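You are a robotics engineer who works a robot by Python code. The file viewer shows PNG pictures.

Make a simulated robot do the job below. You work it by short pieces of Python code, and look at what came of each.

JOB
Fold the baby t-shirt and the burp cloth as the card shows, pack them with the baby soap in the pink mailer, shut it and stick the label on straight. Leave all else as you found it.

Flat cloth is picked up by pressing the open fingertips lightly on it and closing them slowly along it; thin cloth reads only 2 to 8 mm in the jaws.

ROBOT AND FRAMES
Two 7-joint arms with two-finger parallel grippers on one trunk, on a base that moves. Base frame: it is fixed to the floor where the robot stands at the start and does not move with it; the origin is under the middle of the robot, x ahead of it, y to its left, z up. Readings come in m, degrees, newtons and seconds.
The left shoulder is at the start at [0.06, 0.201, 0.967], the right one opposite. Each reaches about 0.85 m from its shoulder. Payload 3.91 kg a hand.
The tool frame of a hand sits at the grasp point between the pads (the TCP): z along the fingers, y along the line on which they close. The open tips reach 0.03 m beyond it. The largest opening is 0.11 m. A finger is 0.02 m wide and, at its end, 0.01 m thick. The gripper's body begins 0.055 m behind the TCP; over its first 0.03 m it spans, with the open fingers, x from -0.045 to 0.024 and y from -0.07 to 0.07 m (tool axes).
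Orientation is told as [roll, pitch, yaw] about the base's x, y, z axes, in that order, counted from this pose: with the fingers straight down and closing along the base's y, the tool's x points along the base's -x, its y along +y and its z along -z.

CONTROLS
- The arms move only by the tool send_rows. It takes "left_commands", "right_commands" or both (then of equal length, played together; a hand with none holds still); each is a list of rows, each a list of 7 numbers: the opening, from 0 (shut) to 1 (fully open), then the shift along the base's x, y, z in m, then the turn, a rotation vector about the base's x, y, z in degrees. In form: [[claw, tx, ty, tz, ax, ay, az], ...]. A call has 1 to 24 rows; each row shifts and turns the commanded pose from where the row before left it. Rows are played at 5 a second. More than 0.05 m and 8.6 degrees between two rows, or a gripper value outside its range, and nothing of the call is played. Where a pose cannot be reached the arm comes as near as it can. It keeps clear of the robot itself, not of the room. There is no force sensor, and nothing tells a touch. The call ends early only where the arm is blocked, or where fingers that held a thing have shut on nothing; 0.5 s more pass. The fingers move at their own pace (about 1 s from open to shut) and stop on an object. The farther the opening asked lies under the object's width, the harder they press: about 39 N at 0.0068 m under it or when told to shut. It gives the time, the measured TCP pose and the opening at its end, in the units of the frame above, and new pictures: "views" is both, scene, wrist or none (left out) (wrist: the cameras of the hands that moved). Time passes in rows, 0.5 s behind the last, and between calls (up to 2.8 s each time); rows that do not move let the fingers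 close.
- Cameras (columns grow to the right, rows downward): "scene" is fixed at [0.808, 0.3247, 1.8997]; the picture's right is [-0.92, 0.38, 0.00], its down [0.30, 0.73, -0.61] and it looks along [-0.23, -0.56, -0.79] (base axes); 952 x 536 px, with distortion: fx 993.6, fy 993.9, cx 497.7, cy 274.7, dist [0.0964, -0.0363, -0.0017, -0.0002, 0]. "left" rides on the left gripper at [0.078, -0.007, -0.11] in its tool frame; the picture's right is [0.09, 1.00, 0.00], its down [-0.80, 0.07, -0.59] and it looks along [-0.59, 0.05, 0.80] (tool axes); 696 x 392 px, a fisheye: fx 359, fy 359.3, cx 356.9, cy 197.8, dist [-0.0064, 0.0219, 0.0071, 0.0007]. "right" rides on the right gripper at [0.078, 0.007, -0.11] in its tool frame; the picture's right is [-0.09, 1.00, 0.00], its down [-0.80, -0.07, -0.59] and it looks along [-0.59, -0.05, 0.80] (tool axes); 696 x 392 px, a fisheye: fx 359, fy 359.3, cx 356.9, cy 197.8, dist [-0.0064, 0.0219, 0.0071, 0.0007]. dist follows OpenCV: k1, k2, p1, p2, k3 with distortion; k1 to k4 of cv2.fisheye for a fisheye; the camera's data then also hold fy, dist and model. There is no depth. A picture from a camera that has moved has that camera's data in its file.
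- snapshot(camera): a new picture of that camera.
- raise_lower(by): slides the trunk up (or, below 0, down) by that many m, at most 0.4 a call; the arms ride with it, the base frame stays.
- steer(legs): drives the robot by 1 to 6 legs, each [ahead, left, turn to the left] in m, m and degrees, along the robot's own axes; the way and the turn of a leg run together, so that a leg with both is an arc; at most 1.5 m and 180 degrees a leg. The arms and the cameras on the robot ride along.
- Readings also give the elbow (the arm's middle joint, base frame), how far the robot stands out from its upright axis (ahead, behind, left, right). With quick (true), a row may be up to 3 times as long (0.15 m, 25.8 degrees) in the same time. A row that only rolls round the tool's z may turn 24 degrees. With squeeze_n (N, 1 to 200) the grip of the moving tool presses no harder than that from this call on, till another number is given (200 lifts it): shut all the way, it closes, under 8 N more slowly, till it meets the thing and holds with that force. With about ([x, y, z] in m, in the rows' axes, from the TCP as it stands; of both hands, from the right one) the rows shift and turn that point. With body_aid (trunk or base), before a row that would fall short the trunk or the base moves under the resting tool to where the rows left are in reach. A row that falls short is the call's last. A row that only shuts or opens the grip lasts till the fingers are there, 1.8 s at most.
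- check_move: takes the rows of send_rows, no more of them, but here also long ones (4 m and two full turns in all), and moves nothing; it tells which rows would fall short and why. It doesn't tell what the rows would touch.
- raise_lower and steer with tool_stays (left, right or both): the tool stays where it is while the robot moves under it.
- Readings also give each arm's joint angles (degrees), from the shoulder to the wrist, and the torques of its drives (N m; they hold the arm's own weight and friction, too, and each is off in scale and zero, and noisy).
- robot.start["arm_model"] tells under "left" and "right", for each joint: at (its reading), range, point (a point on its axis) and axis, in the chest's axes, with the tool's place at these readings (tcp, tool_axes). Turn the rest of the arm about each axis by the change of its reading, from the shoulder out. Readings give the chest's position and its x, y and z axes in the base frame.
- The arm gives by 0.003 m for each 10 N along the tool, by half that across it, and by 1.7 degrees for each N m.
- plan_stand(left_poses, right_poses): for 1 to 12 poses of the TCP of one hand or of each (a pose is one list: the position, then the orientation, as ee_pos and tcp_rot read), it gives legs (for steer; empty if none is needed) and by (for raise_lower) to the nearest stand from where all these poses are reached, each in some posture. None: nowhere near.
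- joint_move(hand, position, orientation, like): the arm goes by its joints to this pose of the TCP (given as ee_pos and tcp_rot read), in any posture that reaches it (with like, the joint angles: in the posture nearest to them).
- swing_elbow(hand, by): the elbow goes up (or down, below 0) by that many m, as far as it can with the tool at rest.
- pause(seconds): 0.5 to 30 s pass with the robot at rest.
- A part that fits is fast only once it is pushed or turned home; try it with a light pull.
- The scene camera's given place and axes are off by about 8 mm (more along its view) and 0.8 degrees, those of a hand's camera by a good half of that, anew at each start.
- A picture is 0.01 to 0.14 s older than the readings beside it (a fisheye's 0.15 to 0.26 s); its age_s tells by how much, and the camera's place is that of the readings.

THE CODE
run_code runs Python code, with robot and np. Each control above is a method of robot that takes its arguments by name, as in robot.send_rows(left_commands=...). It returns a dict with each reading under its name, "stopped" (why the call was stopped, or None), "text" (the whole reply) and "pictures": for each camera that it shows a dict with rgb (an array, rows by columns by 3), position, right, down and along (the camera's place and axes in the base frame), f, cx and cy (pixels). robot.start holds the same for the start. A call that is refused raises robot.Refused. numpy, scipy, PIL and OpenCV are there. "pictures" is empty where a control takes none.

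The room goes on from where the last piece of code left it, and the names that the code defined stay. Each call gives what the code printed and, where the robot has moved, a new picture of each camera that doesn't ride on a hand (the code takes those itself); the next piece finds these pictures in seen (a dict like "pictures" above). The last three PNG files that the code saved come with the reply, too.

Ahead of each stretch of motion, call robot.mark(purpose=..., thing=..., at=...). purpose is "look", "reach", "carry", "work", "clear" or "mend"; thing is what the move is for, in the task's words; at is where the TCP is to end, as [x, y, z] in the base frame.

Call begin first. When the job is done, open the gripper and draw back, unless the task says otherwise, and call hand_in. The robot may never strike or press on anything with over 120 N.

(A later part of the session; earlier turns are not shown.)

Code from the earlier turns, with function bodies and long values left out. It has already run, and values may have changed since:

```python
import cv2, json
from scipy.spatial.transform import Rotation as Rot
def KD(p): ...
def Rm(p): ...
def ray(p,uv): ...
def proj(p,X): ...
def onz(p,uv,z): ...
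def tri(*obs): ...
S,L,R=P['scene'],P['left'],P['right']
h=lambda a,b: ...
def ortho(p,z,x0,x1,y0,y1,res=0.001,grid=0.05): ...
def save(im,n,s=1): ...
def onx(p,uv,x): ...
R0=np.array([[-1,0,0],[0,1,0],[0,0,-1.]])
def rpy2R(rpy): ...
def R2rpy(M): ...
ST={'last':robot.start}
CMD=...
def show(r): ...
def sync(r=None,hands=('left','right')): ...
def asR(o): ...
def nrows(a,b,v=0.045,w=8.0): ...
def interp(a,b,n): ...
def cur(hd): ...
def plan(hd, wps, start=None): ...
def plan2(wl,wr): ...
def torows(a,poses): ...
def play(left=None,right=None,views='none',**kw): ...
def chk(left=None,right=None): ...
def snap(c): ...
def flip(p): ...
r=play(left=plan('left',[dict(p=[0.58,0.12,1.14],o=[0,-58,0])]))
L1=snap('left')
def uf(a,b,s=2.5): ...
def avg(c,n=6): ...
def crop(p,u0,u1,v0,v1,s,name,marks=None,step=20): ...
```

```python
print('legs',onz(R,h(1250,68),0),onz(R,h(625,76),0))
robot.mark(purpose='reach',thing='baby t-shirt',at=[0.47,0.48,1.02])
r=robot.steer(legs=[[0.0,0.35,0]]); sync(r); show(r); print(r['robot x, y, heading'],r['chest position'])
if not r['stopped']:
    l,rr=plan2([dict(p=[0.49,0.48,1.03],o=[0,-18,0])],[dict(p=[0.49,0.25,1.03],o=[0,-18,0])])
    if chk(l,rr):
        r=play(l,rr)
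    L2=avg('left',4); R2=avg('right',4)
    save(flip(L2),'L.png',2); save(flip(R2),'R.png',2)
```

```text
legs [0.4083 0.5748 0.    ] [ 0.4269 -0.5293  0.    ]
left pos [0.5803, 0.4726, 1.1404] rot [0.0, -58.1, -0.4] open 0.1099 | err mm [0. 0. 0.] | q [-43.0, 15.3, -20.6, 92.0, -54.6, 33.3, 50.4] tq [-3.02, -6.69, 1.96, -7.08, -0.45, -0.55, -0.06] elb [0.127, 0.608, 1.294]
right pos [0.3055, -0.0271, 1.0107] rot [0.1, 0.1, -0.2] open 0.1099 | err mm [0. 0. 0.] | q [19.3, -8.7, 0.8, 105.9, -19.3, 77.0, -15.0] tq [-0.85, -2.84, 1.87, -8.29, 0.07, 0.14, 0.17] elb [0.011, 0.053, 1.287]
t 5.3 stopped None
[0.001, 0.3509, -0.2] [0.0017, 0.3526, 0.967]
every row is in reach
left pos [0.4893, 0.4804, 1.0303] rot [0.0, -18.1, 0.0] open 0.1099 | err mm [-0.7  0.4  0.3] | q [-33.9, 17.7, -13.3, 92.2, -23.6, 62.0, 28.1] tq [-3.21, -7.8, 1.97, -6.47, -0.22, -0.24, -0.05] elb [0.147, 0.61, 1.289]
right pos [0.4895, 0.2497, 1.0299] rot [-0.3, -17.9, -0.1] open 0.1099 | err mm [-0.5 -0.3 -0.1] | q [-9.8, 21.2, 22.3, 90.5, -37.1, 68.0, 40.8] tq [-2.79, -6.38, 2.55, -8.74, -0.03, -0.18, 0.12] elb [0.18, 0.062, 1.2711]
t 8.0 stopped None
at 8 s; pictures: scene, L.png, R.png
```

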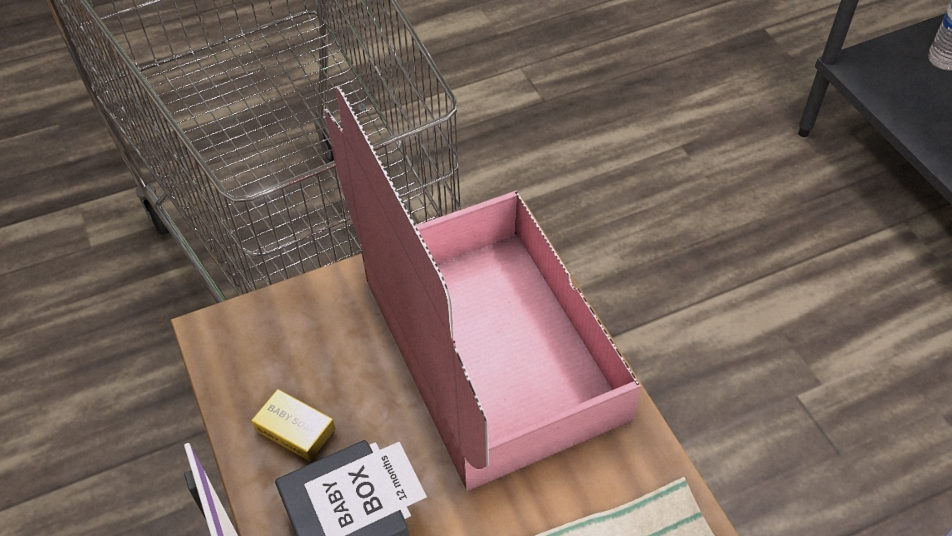

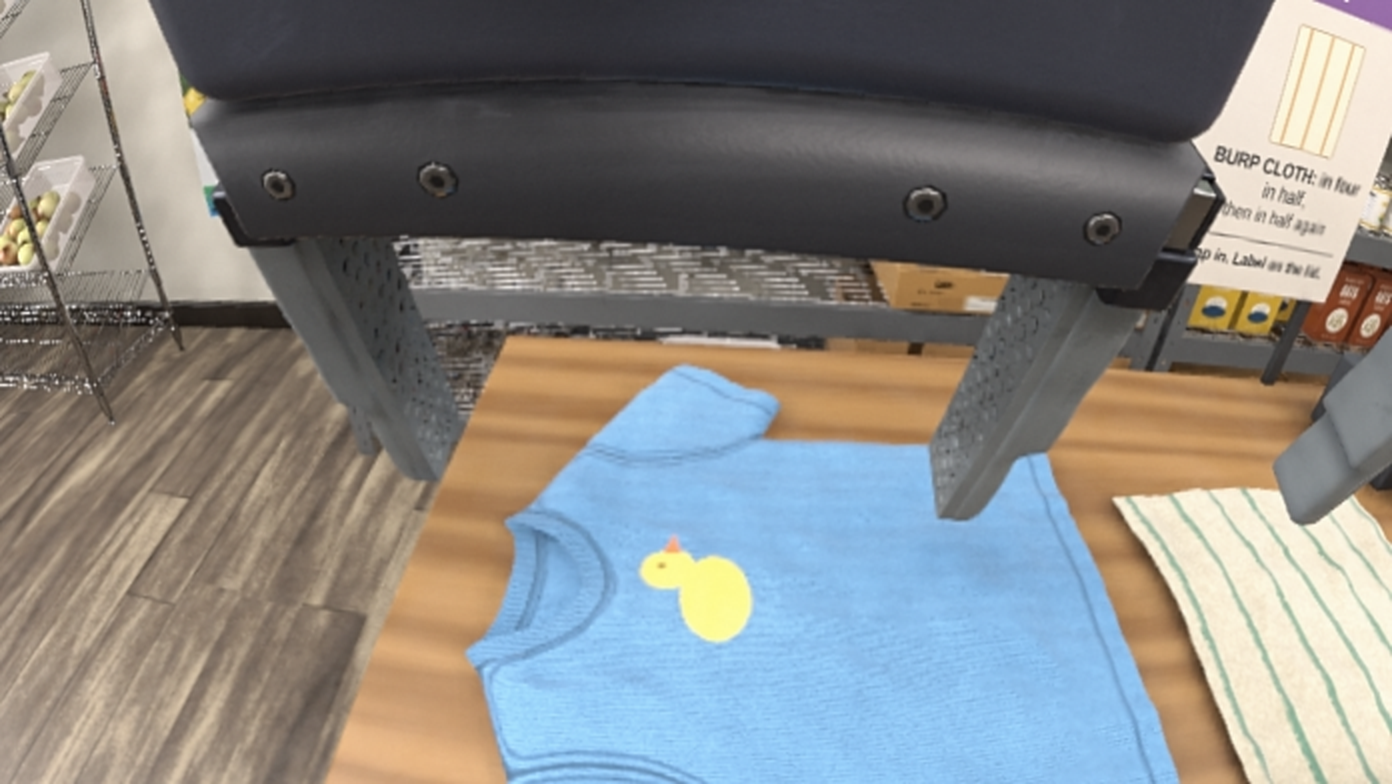

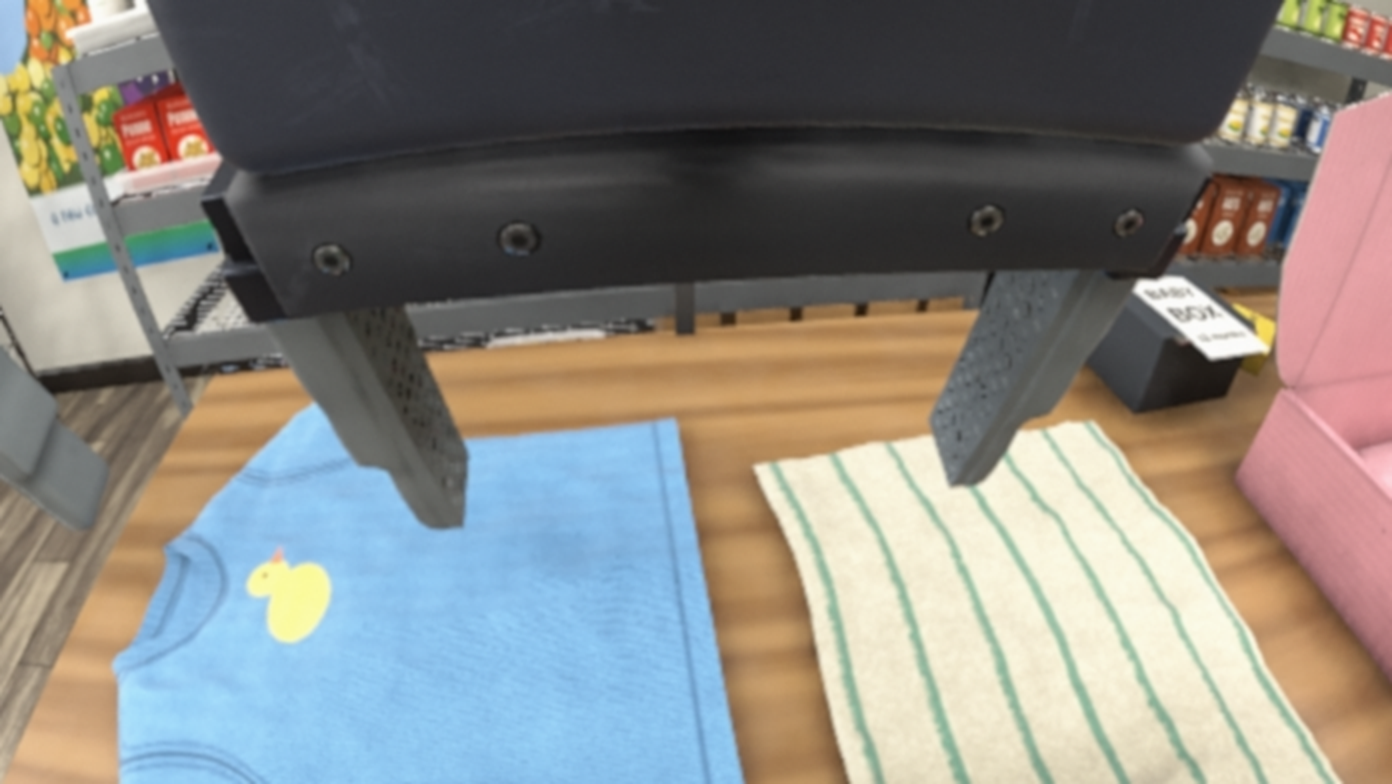

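```python
u2=lambda a,b:uf(a,b,2)
pts={'collar far':[(L2,u2(505,521)),(R2,u2(164,547)),(L,(680,237))],
'collar near':[(L2,u2(467,654)),(R2,u2(112,663))],
'beak':[(L2,u2(674,537)),(R2,u2(279,548)),(L,(653.3,235))],
'eye':[(L2,u2(661,566)),(R2,u2(264,577))],
'hem far':[(L2,u2(1046,453)),(R2,u2(676,418))],
'cloth FL':[(L2,u2(1113,498)),(R2,u2(754,465))],
'cloth FR':[(L,h(633,512)),(R2,u2(1094,421))],
'box FL b':[(L,h(490,412)),(R2,u2(1237,478))],
'sleeve far top':[(L2,u2(685,365)),(L,(606,301.5))],
'label NR':[(R2,u2(1266,349)),(S,(398.7,441))],
'label NL':[(R2,u2(1210,360)),(S,(426.3,496.6))],
}
for k,v in pts.items(): print(k,tri(*v))
a=ortho(L2,0.806,0.38,0.9,0.15,0.66,0.0007); b=ortho(R2,0.806,0.38,0.9,-0.15,0.66,0.0007)
save(a,'a.png'); save(b,'b.png')
```

```text
collar far (array([0.6665, 0.5918, 0.7978]), [0.0015, 0.0041, 0.0031])
collar near (array([0.5758, 0.5922, 0.7908]), [0.0016, 0.0016])
beak (array([0.6566, 0.4887, 0.8079]), [0.0021, 0.0047, 0.0041])
eye (array([0.6452, 0.4967, 0.7968]), [0.0006, 0.0006])
hem far (array([0.7581, 0.231 , 0.8091]), [0.0032, 0.0032])
cloth FL (array([0.7202, 0.184 , 0.7988]), [0.0008, 0.0008])
cloth FR (array([ 0.7137, -0.0698,  0.8145]), [0.0003, 0.0003])
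box FL b (array([ 0.6365, -0.1595,  0.8138]), [0.0006, 0.0006])
sleeve far top (array([0.8353, 0.4975, 0.8044]), [0.0012, 0.0012])
label NR (array([ 0.7037, -0.2224,  0.8756]), [0.0015, 0.0015])
label NL (array([ 0.6968, -0.1476,  0.8745]), [0.0, 0.0])
at 8 s; pictures: a.png, b.png
```

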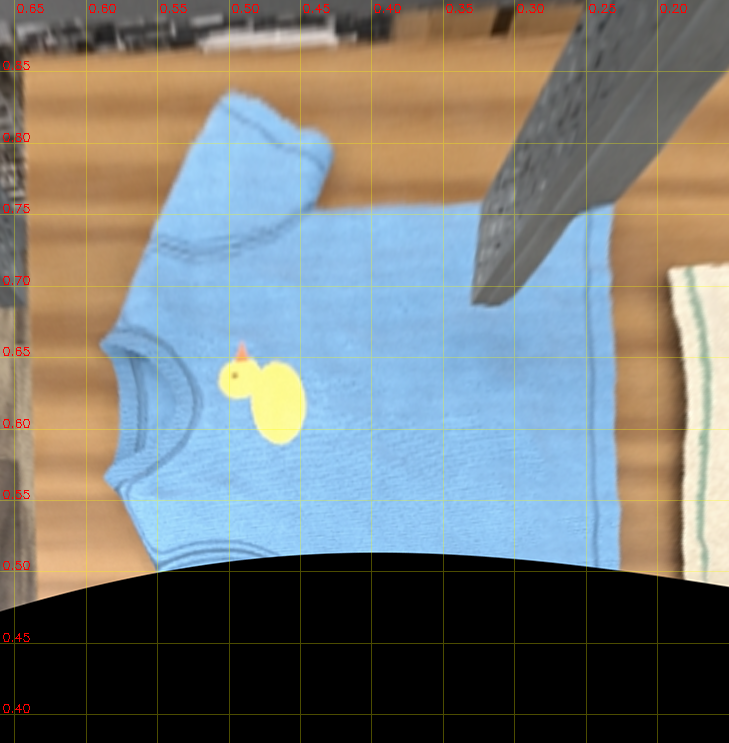

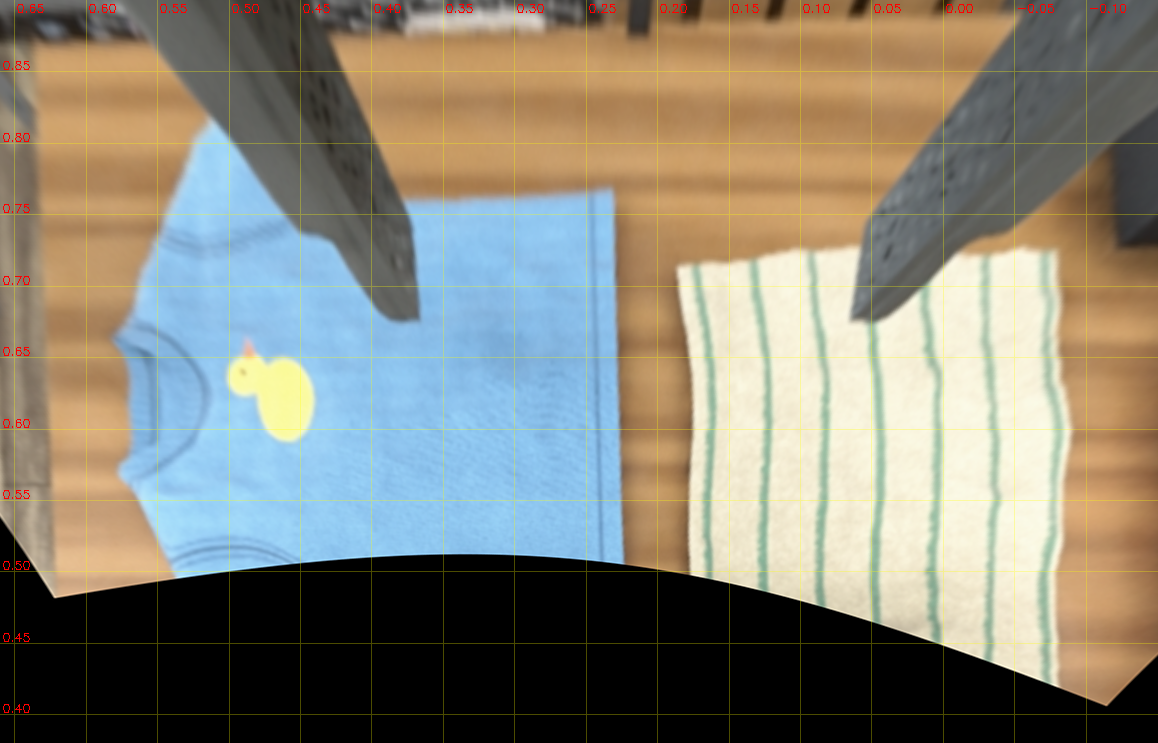

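```python
G=lambda w:w/0.11
robot.mark(purpose='reach',thing='baby t-shirt',at=[0.5385,0.548,0.86])
l,rr=plan2([dict(p=[0.5385,0.548,0.86],o=[0,0,-88],g=G(0.05))],[dict(p=[0.549,0.244,0.86],o=[0,0,92],g=G(0.05))])
if chk(l,rr):
    r=play(l,rr)
    L3=avg('left',4); R3=avg('right',4)
    save(flip(L3),'L.png',2); save(flip(R3),'R.png',2)
```

```text
every row is in reach
left pos [0.5375, 0.5483, 0.8595] rot [0.1, -0.1, -87.9] open 0.05 | err mm [-1.   0.3 -0.5] | q [-3.6, 39.2, 1.5, 83.9, -24.1, 60.7, -70.3] tq [-5.54, -14.63, 2.39, -4.85, -0.15, 0.0, -0.01] elb [0.275, 0.631, 1.218]
right pos [0.5479, 0.244, 0.86] rot [0.2, -0.2, 91.9] open 0.0497 | err mm [-1.1  0.   0. ] | q [4.9, 49.9, 32.3, 78.2, -45.8, 71.8, -52.6] tq [-4.86, -10.4, 4.04, -5.37, 0.05, 0.0, 0.19] elb [0.317, 0.055, 1.164]
t 10.9 stopped None
at 11 s; pictures: scene, L.png, R.png
```

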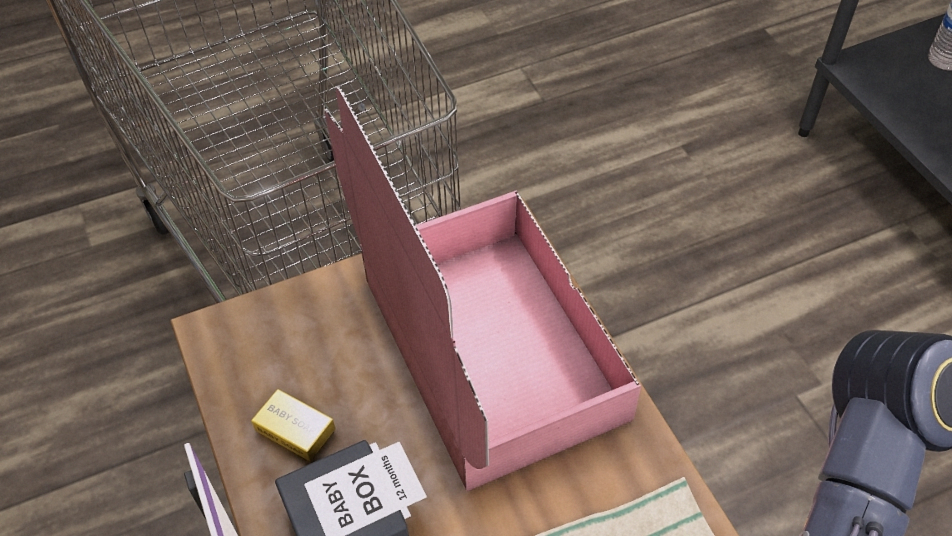

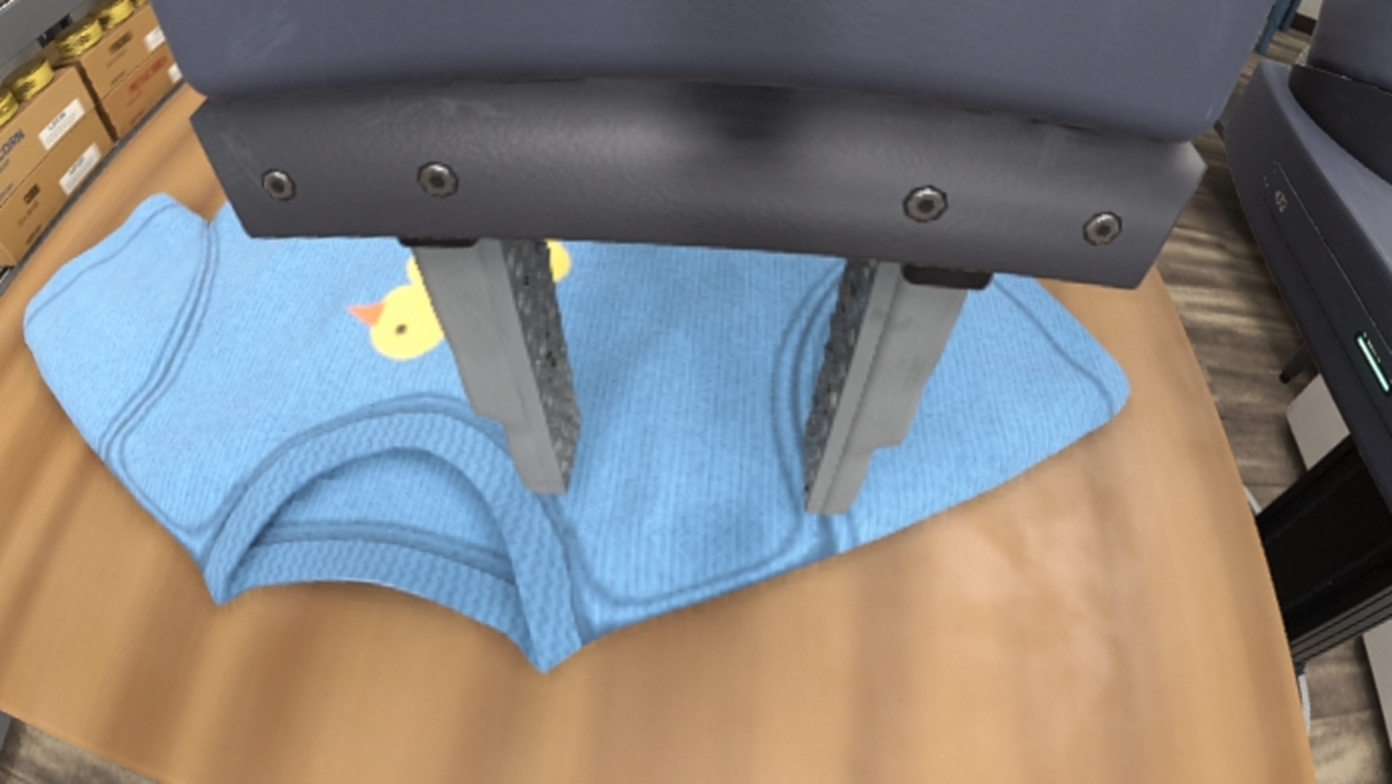

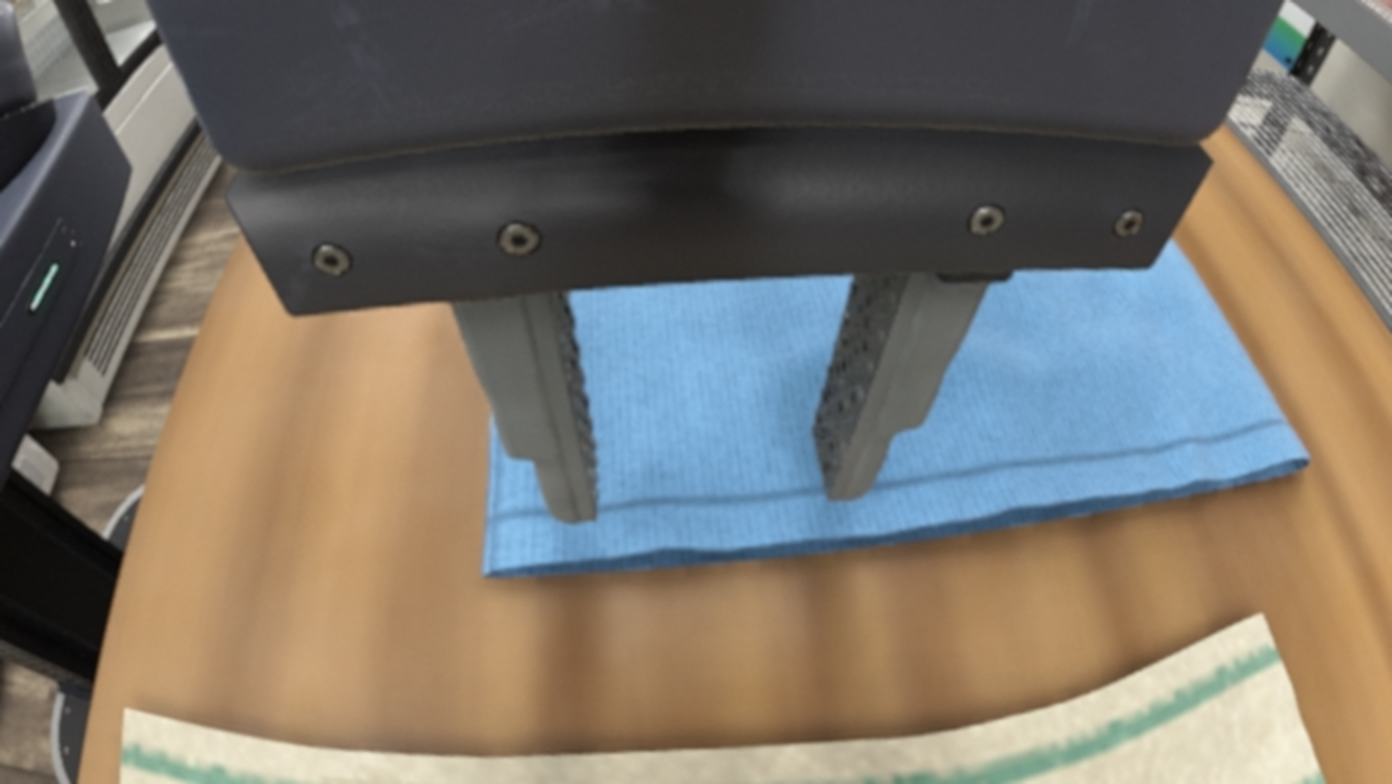

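```python
from scipy.optimize import least_squares
for p,n in((S,'scene'),(L,'left'),(R,'right'),(L1,'left'),(L2,'left'),(R2,'right'),(L3,'left'),(R3,'right')): p['cam']=n
CAL={'scene':np.zeros(6),'left':np.zeros(6),'right':np.zeros(6)}
def cor(p,cal=None):
    c=(cal or CAL)[p['cam']]; M=Rm(p); M2=M@Rot.from_rotvec(c[3:]).as_matrix()
    q=dict(p); q['position']=np.array(p['position'])+M@c[:3]; q['right'],q['down'],q['along']=M2.T; return q
OB={'collar far':[(L2,u2(505,521)),(R2,u2(164,547)),(L3,u2(220,604))],
'collar near':[(L2,u2(467,654)),(R2,u2(112,663)),(L3,u2(544,672))],
'beak':[(L2,u2(674,537)),(R2,u2(279,548)),(L,(653.3,235.5)),(L3,u2(347,309))],
'eye':[(L2,u2(661,566)),(R2,u2(264,577)),(L3,u2(401,329))],
'hem far':[(L2,u2(1046,453)),(R2,u2(676,418)),(R3,u2(1309,461))],
'hem near':[(L,(576.5,125.3)),(R3,u2(483,575))],
'cloth FL':[(L2,u2(1113,498)),(R2,u2(754,465)),(R3,u2(1263,613))],
'cloth NL':[(L,h(1148,71)),(R3,u2(124,709))],
'cloth FR':[(L,h(633,512)),(R2,u2(1094,421))],
'cloth NR':[(S,h(1368,955)),(L,h(638,5)),(R,h(1233,278))],
'box FL b':[(L,h(490,412)),(R2,u2(1237,478)),(S,(466,490))],
'box NL b':[(S,(634,420)),(L,h(450,42)),(R,h(1097,310))],
'box NL t':[(S,(640,385)),(L,h(380,74)),(R,h(1165,397))],
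'box NR t':[(S,(516,191)),(R,h(452,464))],
'wing':[(S,(486,419)),(L1,uf(1630,800))],
'label NR':[(R2,u2(1266,349)),(S,(398.7,441))],
'label NL':[(R2,u2(1210,360)),(S,(426.3,496.6))],
}
def toolpt(pos,rpy,v): return np.array(pos)+rpy2R(rpy)@np.array(v)
FIX=[(L3,u2(563,494),toolpt([0.5375,0.5483,0.8595],[0.1,-0.1,-87.9],[0.01,0.025,0.03])),
(L3,u2(808,513),toolpt([0.5375,0.5483,0.8595],[0.1,-0.1,-87.9],[0.01,-0.025,0.03])),
(R3,u2(594,520),toolpt([0.5479,0.244,0.86],[0.2,-0.2,91.9],[0.01,0.025,0.03])),
(R3,u2(830,499),toolpt([0.5479,0.244,0.86],[0.2,-0.2,91.9],[0.01,-0.025,0.03]))]
for p,uv,X in FIX: print(uv,proj(p,X))
def BA(OB,FIX=[],wf=0.3):
    names=list(OB); X0=np.array([tri(*OB[k])[0] for k in names])
    def res(x):
        cal={'scene':x[:6],'left':x[6:12],'right':x[12:18]}; X=x[18:].reshape(-1,3); o=[]
        for k,Xk in zip(names,X):
            for p,uv in OB[k]: o+=list((proj(cor(p,cal),Xk)-uv)/0.8)
        for p,uv,Xk in FIX: o+=list((proj(cor(p,cal),Xk)-uv)*wf)
        o+=list(x[:3]/0.006)+list(x[3:6]/0.009)+list(x[6:9]/0.003)+list(x[9:12]/0.006)+list(x[12:15]/0.003)+list(x[15:18]/0.006)
        return np.array(o)
    s=least_squares(res,np.r_[np.zeros(18),X0.ravel()],loss='soft_l1',x_scale=0.01)
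    cal={'scene':s.x[:6],'left':s.x[6:12],'right':s.x[12:18]}; X=s.x[18:].reshape(-1,3)
    for k in cal: print(k,cal[k][:3]*1000,np.degrees(cal[k][3:]))
    for k,Xk in zip(names,X): print(k,Xk,[np.round(np.linalg.norm(proj(cor(p,cal),Xk)-uv),1) for p,uv in OB[k]])
    for p,uv,Xk in FIX: print('fix',proj(cor(p,cal),Xk)-uv)
    return cal
CAL=BA(OB,FIX)
save(np.hstack([ortho(cor(L3),0.806,0.36,0.86,0.40,0.64,0.0005,0.02),ortho(cor(R3),0.806,0.36,0.86,0.16,0.36,0.0005,0.02)]),'a.png')
```

```text
(413.75, 144.25) [414.5542 140.5486]
(291.25, 134.75) [299.9273 131.4489]
(398.25, 131.25) [411.5556 128.3888]
(280.25, 141.75) [297.2973 137.6616]
scene [1.0742 1.6256 4.8306] [-0.4235  0.1013  0.057 ]
left [ 1.9634 -0.9167  0.4581] [0.0833 0.0895 0.1791]
right [ 4.8679 -0.4732 -1.1729] [ 0.4491  0.415  -0.0493]
collar far [0.6611 0.5942 0.8008] [np.float64(0.4), np.float64(0.3), np.float64(0.3)]
collar near [0.567  0.5918 0.7994] [np.float64(0.7), np.float64(0.4), np.float64(0.4)]
beak [0.6553 0.4932 0.8085] [np.float64(0.3), np.float64(0.4), np.float64(1.2), np.float64(0.8)]
eye [0.634  0.498  0.8065] [np.float64(0.6), np.float64(0.8), np.float64(0.2)]
hem far [0.7516 0.2383 0.8114] [np.float64(2.5), np.float64(1.8), np.float64(0.2)]
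hem near [0.491  0.2312 0.8022] [np.float64(0.2), np.float64(0.1)]
cloth FL [0.7093 0.1946 0.8046] [np.float64(0.2), np.float64(0.5), np.float64(0.1)]
cloth NL [0.3889 0.1862 0.8059] [np.float64(0.1), np.float64(0.0)]
cloth FR [ 0.7197 -0.0679  0.8053] [np.float64(0.0), np.float64(0.1)]
cloth NR [ 0.3988 -0.0749  0.8036] [np.float64(0.2), np.float64(0.3), np.float64(0.6)]
box FL b [ 0.6432 -0.1602  0.8024] [np.float64(0.2), np.float64(1.3), np.float64(0.6)]
box NL b [ 0.4179 -0.1669  0.8016] [np.float64(0.8), np.float64(0.4), np.float64(0.2)]
box NL t [ 0.418  -0.168   0.8835] [np.float64(0.3), np.float64(0.5), np.float64(0.4)]
box NR t [ 0.4302 -0.5073  0.8801] [np.float64(0.3), np.float64(0.2)]
wing [ 0.6402 -0.0997  1.0712] [np.float64(0.0), np.float64(0.0)]
label NR [ 0.7032 -0.2138  0.8723] [np.float64(1.2), np.float64(0.5)]
label NL [ 0.6969 -0.1392  0.8709] [np.float64(0.2), np.float64(0.1)]
fix [-4.1612 -1.5129]
fix [ 3.2405 -0.6128]
fix [-0.6625  1.3744]
fix [4.2073 0.3041]
at 11 s; pictures: a.png
```

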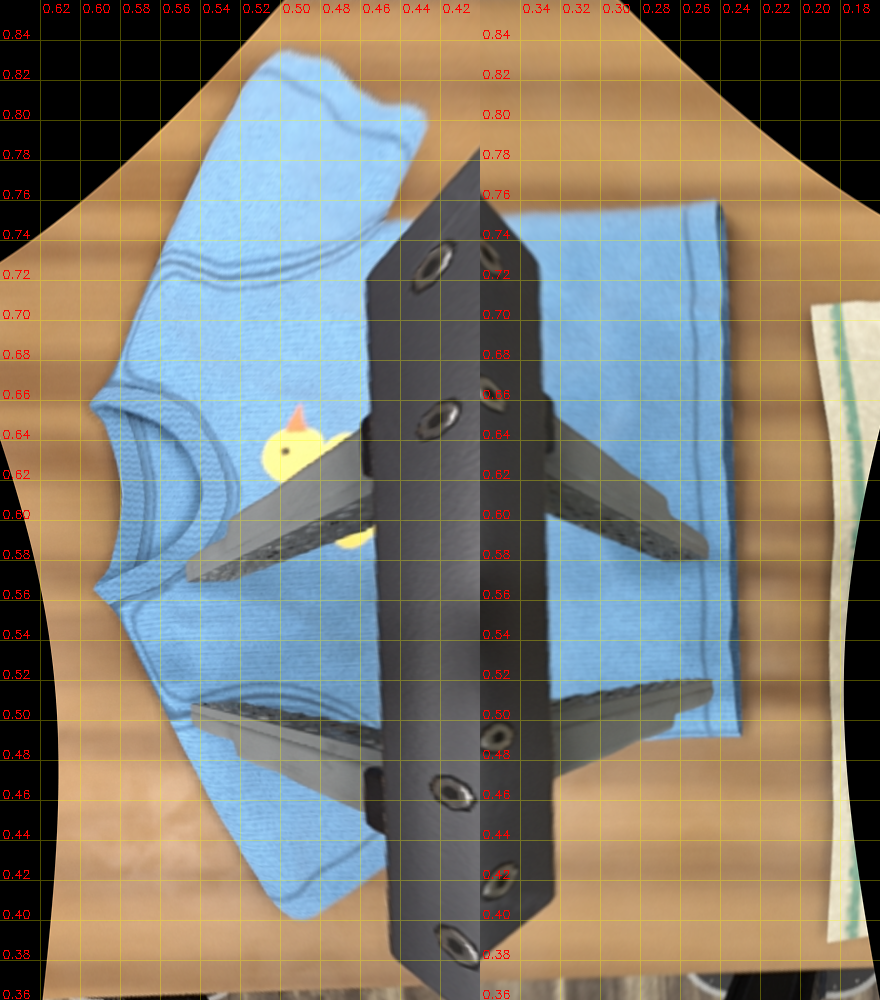

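```python
AM=robot.start['arm_model']
def fk(hd,q,chest=None,full=False):
    m=AM[hd]; T=np.eye(4); pts=[];axs=[]
    for i in range(7):
        a=np.array(m['axis'][i]);a/=np.linalg.norm(a);p=np.array(m['point'][i])
        pts.append(T[:3,:3]@p+T[:3,3]); axs.append(T[:3,:3]@a)
        Ri=Rot.from_rotvec(a*np.radians(q[i]-m['at'][i])).as_matrix(); Ti=np.eye(4);Ti[:3,:3]=Ri;Ti[:3,3]=p-Ri@p; T=T@Ti
    tcp=T[:3,:3]@np.array(m['tcp'])+T[:3,3]; Rt=T[:3,:3]@np.array(m['tool_axes']).T
    pts=np.array(pts);axs=np.array(axs)
    if chest is not None:
        c,A=chest; tcp=c+A@tcp; Rt=A@Rt; pts=c+pts@A.T; axs=axs@A.T
    return (tcp,Rt,pts,axs) if full else (tcp,Rt)
def chest(r=None):
    r=r or ST['last']; return np.array(r['chest position']),np.array(r['chest axes']).T
def force(hd,r,r0):
    tcp,Rt,pts,axs=fk(hd,r[hd+'_joint angles'],chest(r),True)
    J=np.cross(axs,tcp-pts); dt=np.array(r[hd+'_joint torques'])-np.array(r0[hd+'_joint torques'])
    w=np.array([1,1,1,1,3,3,3.])[:,None]
    return np.round(-np.linalg.lstsq(J*w,dt*w[:,0],rcond=None)[0],1)
robot.mark(purpose='reach',thing='baby t-shirt',at=[0.538,0.551,0.832])
l,rr=plan2([dict(p=[0.538,0.551,0.846]),dict(p=[0.538,0.551,0.839],n=2)],[dict(p=[0.548,0.250,0.846]),dict(p=[0.548,0.250,0.839],n=2)])
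r0=play(l,rr)
l,rr=plan2([dict(p=[0.538,0.551,0.832],n=3)],[dict(p=[0.548,0.250,0.832],n=3)])
r=play(l,rr); print(force('left',r,r0),force('right',r,r0))
L4=snap('left');R4=snap('right'); save(np.vstack([flip(L4),flip(R4)]),'a.png',1.7)
```

```text
left pos [0.5369, 0.5515, 0.8392] rot [0.0, -0.1, -87.9] open 0.05 | err mm [-1.1  0.5  0.2] | q [-2.6, 40.8, 1.1, 85.0, -24.6, 57.9, -70.4] tq [-5.19, -14.78, 2.61, -4.95, -0.08, 0.11, -0.04] elb [0.282, 0.632, 1.211]
right pos [0.5469, 0.2499, 0.8386] rot [-0.1, 0.1, 92.0] open 0.0497 | err mm [-1.1 -0.1 -0.4] | q [4.5, 51.6, 31.1, 79.5, -47.1, 68.9, -51.0] tq [-4.92, -10.36, 4.21, -5.61, 0.07, 0.13, 0.14] elb [0.324, 0.059, 1.157]
t 12.4 stopped None
left pos [0.5372, 0.5508, 0.8328] rot [0.0, -0.1, -87.9] open 0.05 | err mm [-0.8 -0.2  0.8] | q [-2.5, 41.4, 1.0, 85.2, -24.8, 57.0, -70.2] tq [-4.18, -13.7, 2.22, -4.21, -0.21, 0.09, -0.05] elb [0.285, 0.631, 1.208]
right pos [0.5468, 0.25, 0.833] rot [-0.2, 0.0, 92.0] open 0.0497 | err mm [-1.2  0.   1. ] | q [4.6, 52.1, 30.8, 79.8, -47.4, 68.1, -50.8] tq [-4.29, -9.6, 3.52, -4.08, 0.09, 0.2, 0.18] elb [0.325, 0.059, 1.155]
t 13.3 stopped None
[-0.2 -0.7  3. ] [0.9 0.4 2.4]
at 13 s; pictures: scene, a.png
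```

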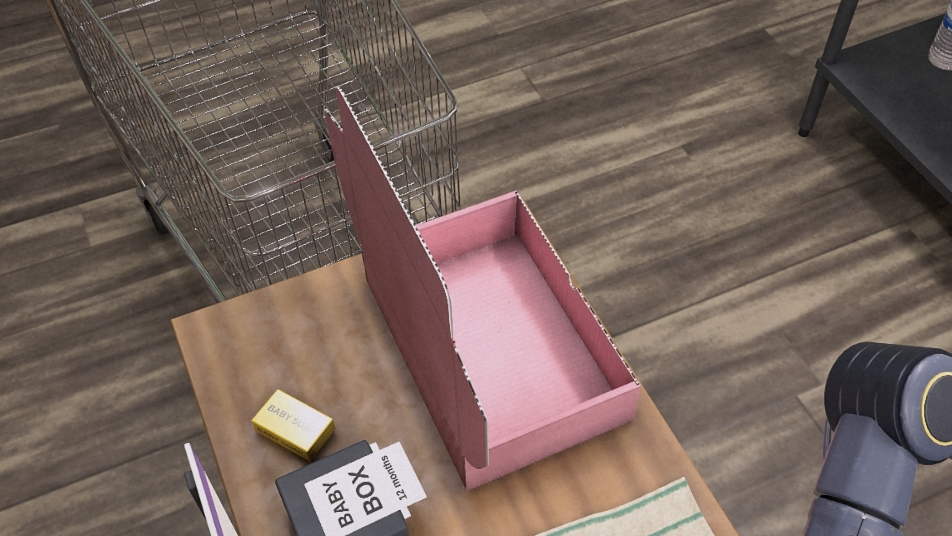

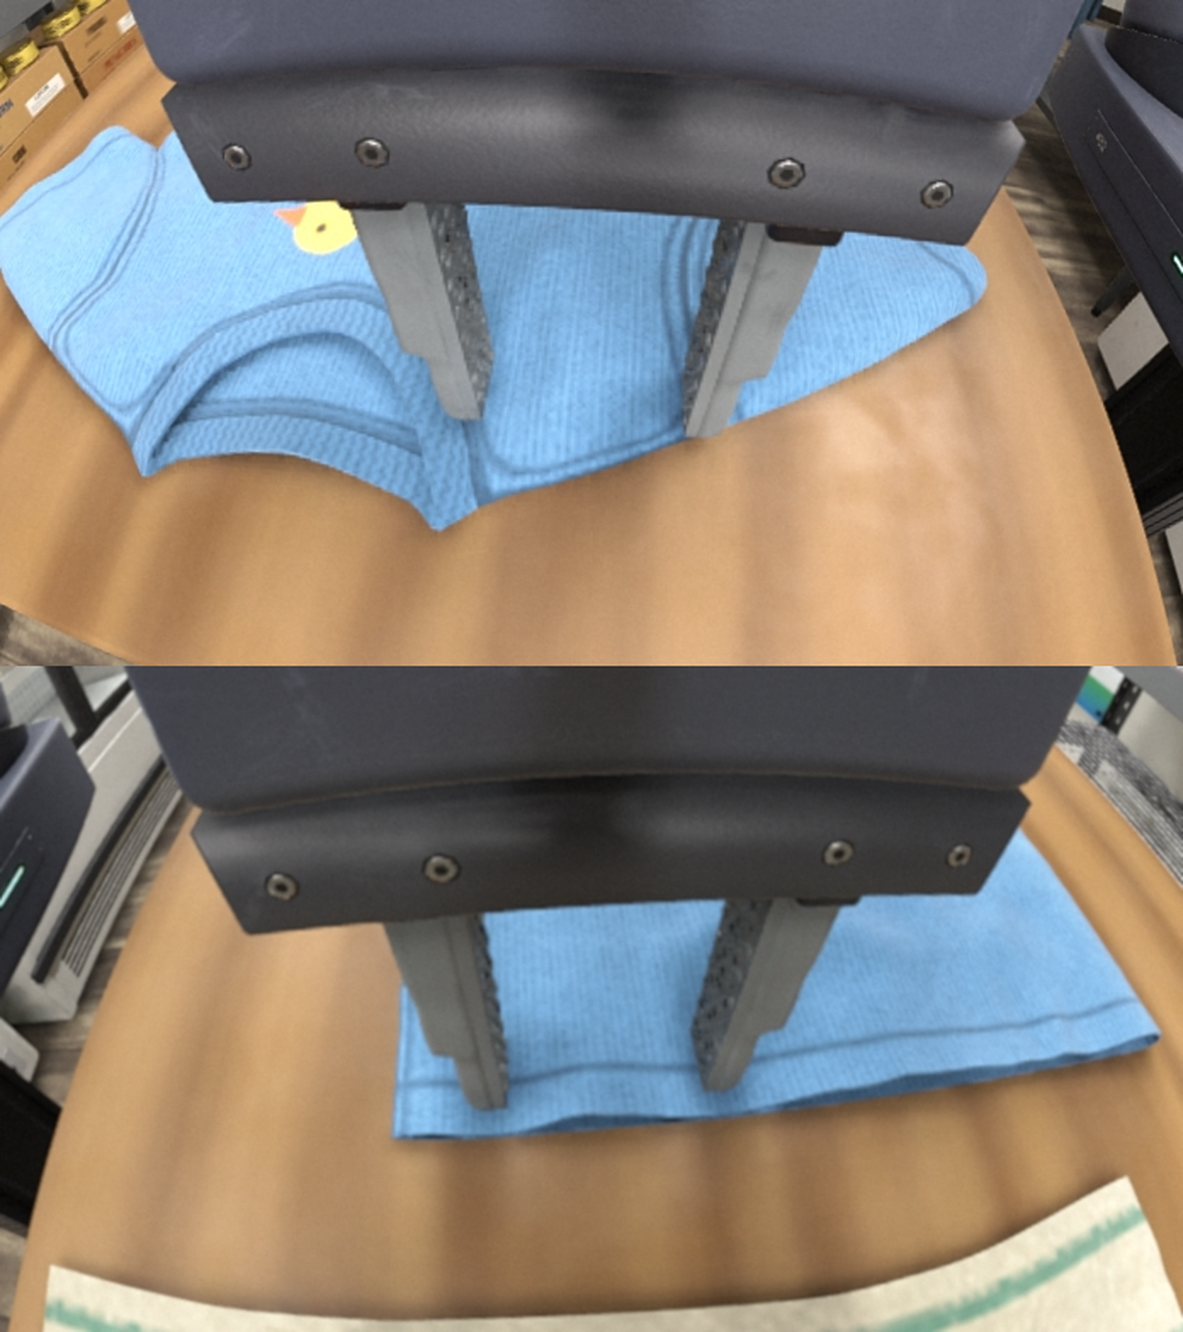

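```python
def wr(name='a.png',s=1.6):
    global Lw,Rw
    Lw=snap('left');Rw=snap('right'); Lw['cam']='left';Rw['cam']='right'; save(np.vstack([flip(Lw),flip(Rw)]),name,s)
robot.mark(purpose='work',thing='baby t-shirt',at=[0.538,0.551,0.8315])
l,rr=plan2([dict(p=[0.538,0.551,0.8315]),dict(g=0,n=10),dict(n=2)],[dict(p=[0.548,0.250,0.8315]),dict(g=0,n=10),dict(n=2)])
r=play(l,rr); print(force('left',r,r0),force('right',r,r0))
wr()
```

```text
left pos [0.5369, 0.5506, 0.8328] rot [-0.1, -0.2, -88.0] open 0.0046 | err mm [-1.1 -0.4  1.3] | q [-2.4, 41.5, 1.1, 85.1, -24.7, 57.1, -70.4] tq [-4.77, -13.39, 2.4, -4.04, -0.07, 0.19, -0.04] elb [0.285, 0.632, 1.208]
right pos [0.547, 0.2499, 0.8329] rot [-0.2, -0.2, 92.2] open 0.0051 | err mm [-1.  -0.1  1.4] | q [4.7, 52.1, 30.9, 79.7, -47.3, 68.0, -51.1] tq [-4.21, -8.9, 3.17, -4.31, 0.06, 0.17, 0.15] elb [0.325, 0.059, 1.155]
t 23.0 stopped None
[0.4 0.1 2.9] [0.4 0.3 3.8]
at 23 s; pictures: scene, a.png
```

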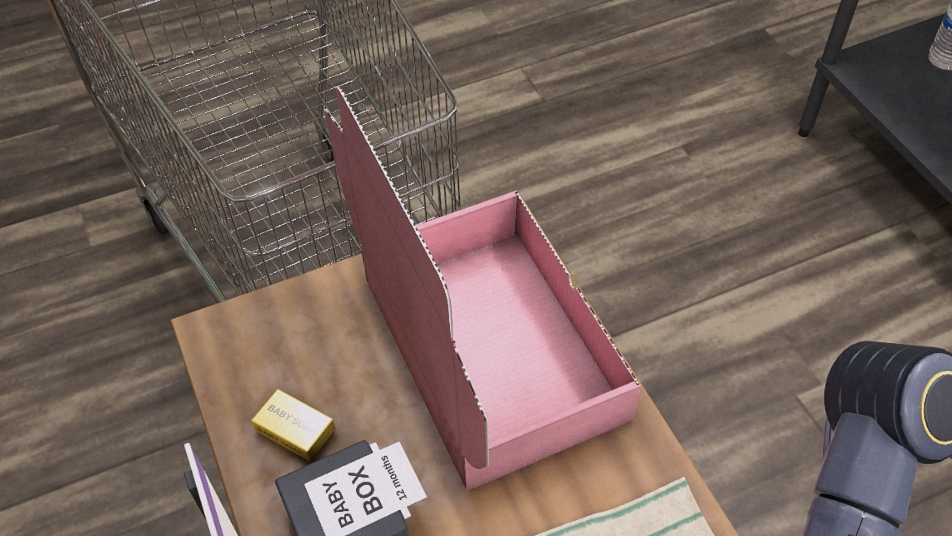

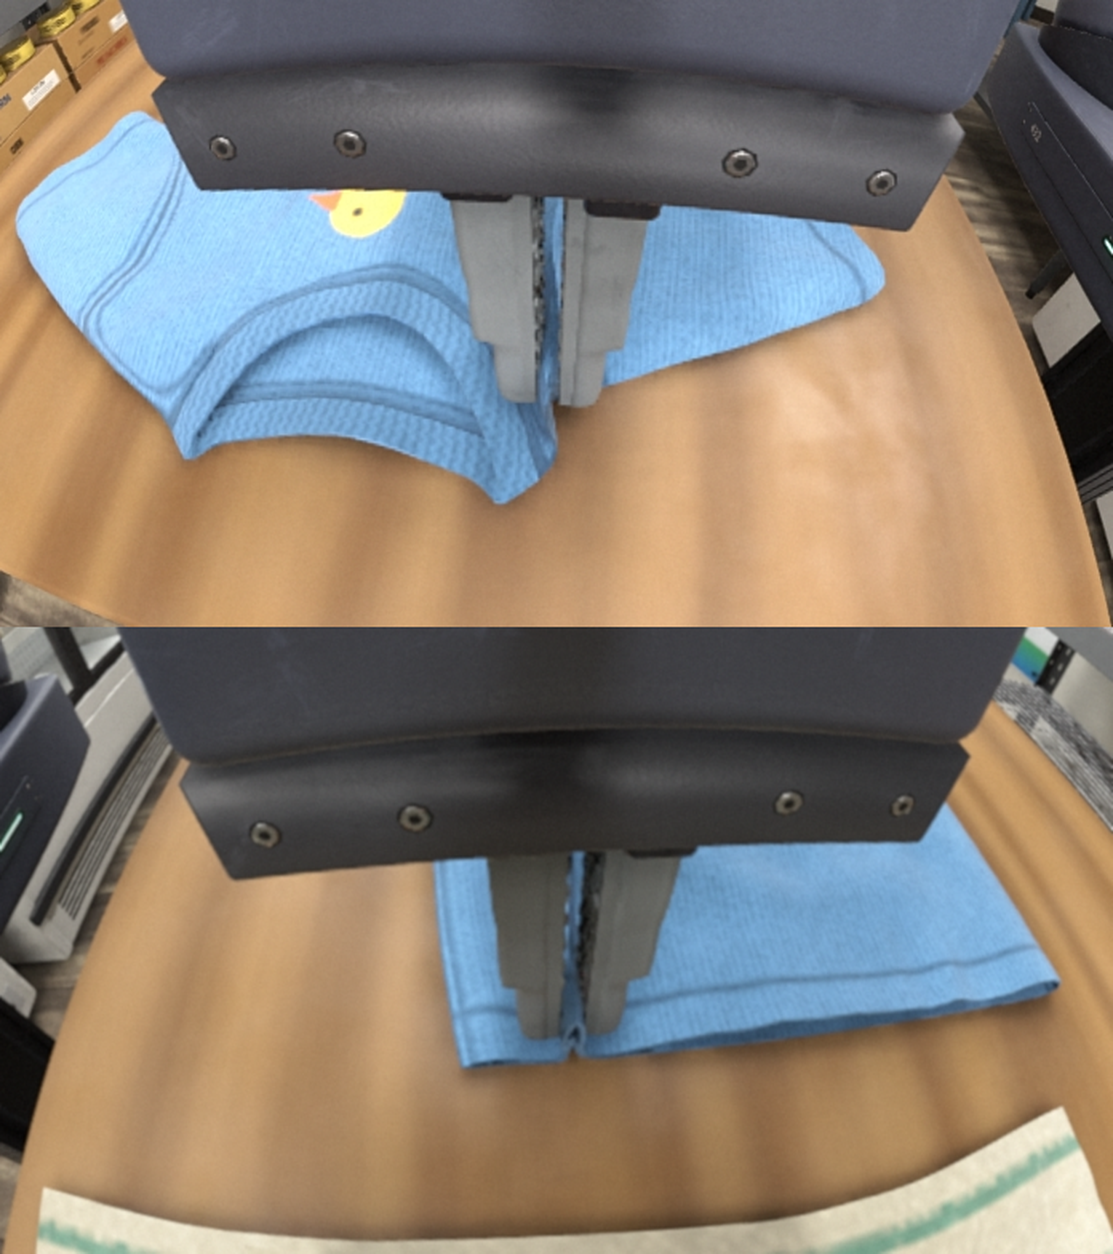

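```python
def both(seq,dy=(0.551,0.250),dx=(-0.005,0.005),yaw=(-88,92),**kw):
    # seq: list of (x,z,pitch)
    out=[]
    for i in range(2):
        out.append([dict(p=[s[0]+dx[i],dy[i],s[1]],o=Rot.from_euler('y',s[2],degrees=True).as_matrix()@rpy2R([0,0,yaw[i]]),**kw) for s in seq])
    return plan2(*out)
up=[(0.54,0.87,0),(0.52,0.95,-3),(0.46,1.05,-8),(0.385,1.125,-12)]
down=[(0.43,1.06,-8),(0.55,0.94,0),(0.63,0.862,5),(0.66,0.845,8)]
l,rr=both(up+down,v=0.03); chk(l,rr)
robot.mark(purpose='work',thing='baby t-shirt',at=[0.38,0.551,1.125])
l,rr=both(up,v=0.028)
r=play(l,rr); wr()
```

```text
every row is in reach
left pos [0.3792, 0.551, 1.1253] rot [11.8, -0.7, -88.0] open 0.0043 | err mm [-0.8  0.   0.3] | q [-15.0, -1.8, 9.1, 91.9, -22.6, 86.9, -65.1] tq [-1.43, -4.01, 2.39, -6.55, -0.2, -0.01, 0.0] elb [0.051, 0.673, 1.284]
right pos [0.3889, 0.25, 1.1252] rot [-12.0, 0.3, 91.8] open 0.0051 | err mm [-1.1  0.   0.2] | q [1.4, 10.8, 45.7, 87.7, -30.3, 90.1, -48.6] tq [-2.4, -4.21, 2.24, -8.85, -0.17, 0.06, 0.21] elb [0.123, 0.036, 1.278]
t 26.3 stopped None
at 26 s; pictures: scene, a.png
```

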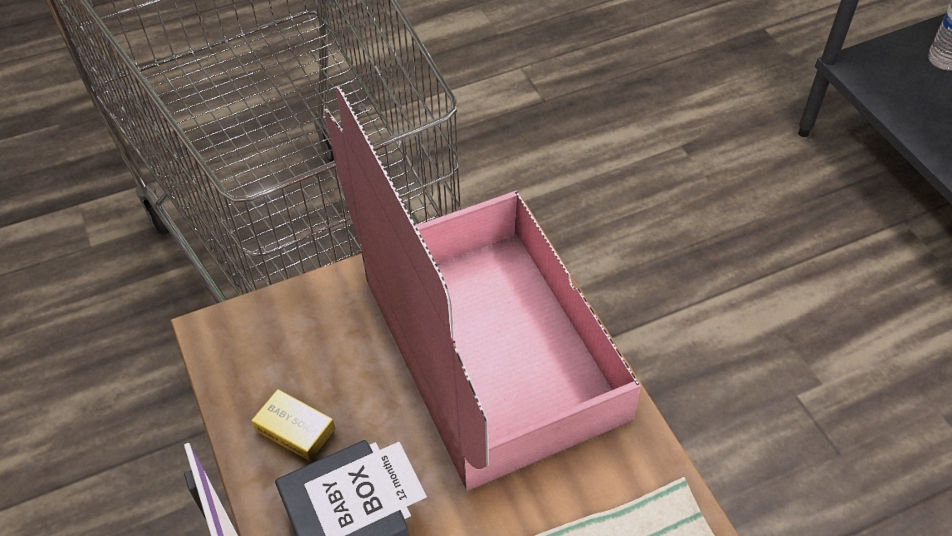

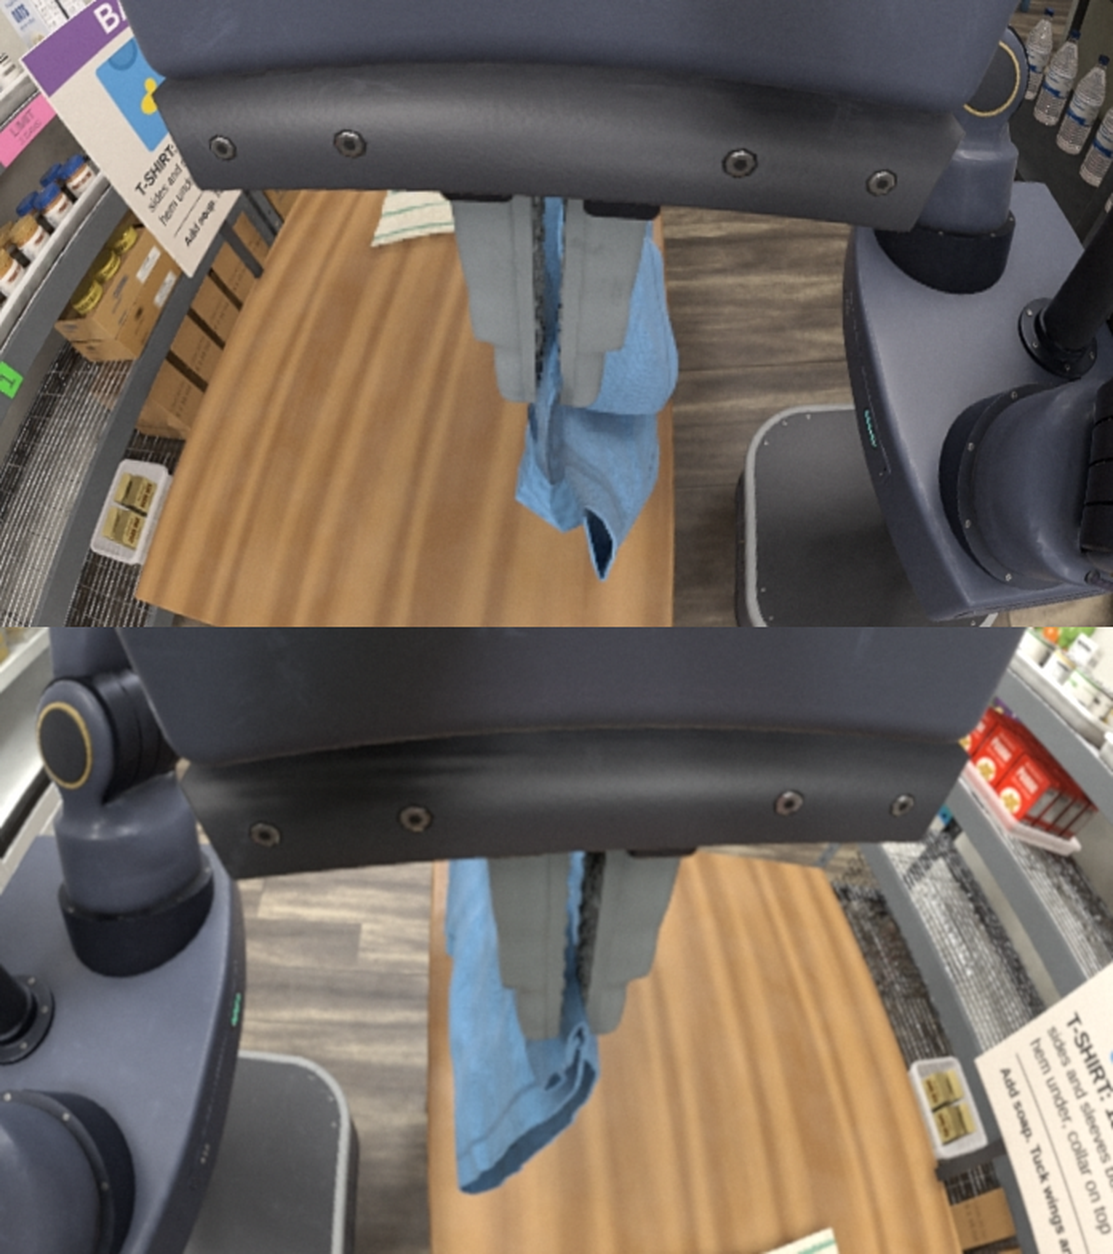

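```python
down=[(0.385,1.11,-12),(0.42,1.07,-8),(0.55,0.945,0),(0.63,0.868,6),(0.665,0.848,10)]
robot.mark(purpose='work',thing='baby t-shirt',at=[0.66,0.553,0.848])
l,rr=both(down,dy=(0.553,0.249),v=0.022)
if chk(l,rr):
    r=play(l,rr); wr()
```

```text
right hand would fall short: row 21 (row 21: joint 4 at its end (1 is at the shoulder); short by 0.005 m and 0.0 degrees; the last pose is in reach with the trunk moved by 0.05 m; with body_aid the robot looks for a place from which the rows are in reach)
at 26 s; pictures: scene
```

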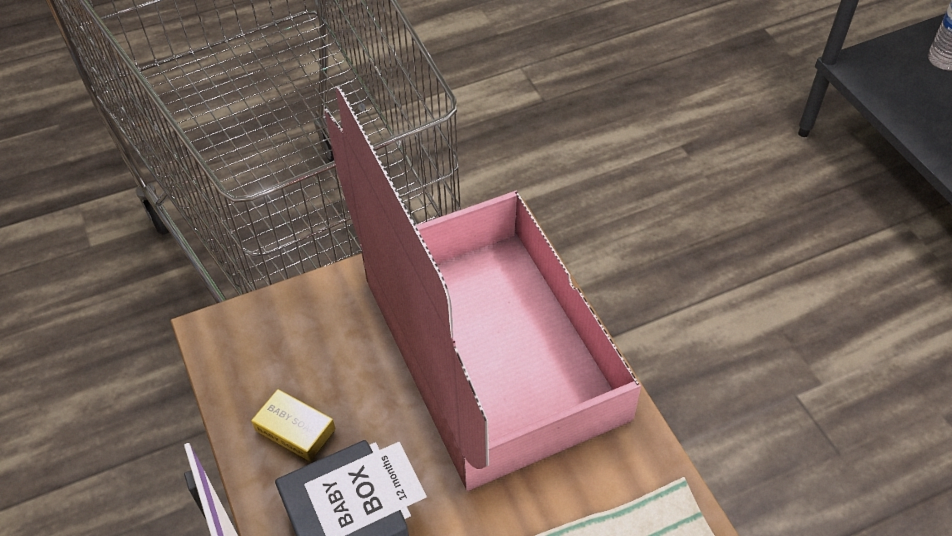

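```python
u16=lambda a,b:uf(a,b,1.6)
u16r=lambda a,b:uf(a,b-627,1.6)
print('chest led',tri((cor(Lw),u16(870,428)),(cor(Rw),u16r(236,1010))))
for z in (0.25,0.3,0.35): print(z,onz(cor(Lw),u16(745,500),z),onz(cor(Rw),u16r(352,1130),z),onz(cor(Rw),u16r(260,1055),z),onz(cor(Lw),u16(810,408),z))
print('chest front',onz(cor(Lw),u16(850,330),0.81),onz(cor(Lw),u16(935,618),0.81))
print(ST['last']['stands out'])
```

```text
chest led (array([0.1752, 0.4129, 0.7577]), [0.0016, 0.0016])
0.25 [0.2329 0.307  0.25  ] [0.2392 0.4574 0.25  ] [0.0514 0.5835 0.25  ] [0.098  0.1295 0.25  ]
0.3 [0.2389 0.3235 0.3   ] [0.2452 0.4428 0.3   ] [0.0669 0.5625 0.3   ] [0.1108 0.1551 0.3   ]
0.35 [0.2448 0.3401 0.35  ] [0.2512 0.4282 0.35  ] [0.0825 0.5414 0.35  ] [0.1237 0.1807 0.35  ]
chest front [0.194 0.341 0.81 ] [0.1592 0.5911 0.81  ]
[0.43, 0.29, 0.39, 0.4]
at 26 s; pictures: none, as the robot has not moved
```

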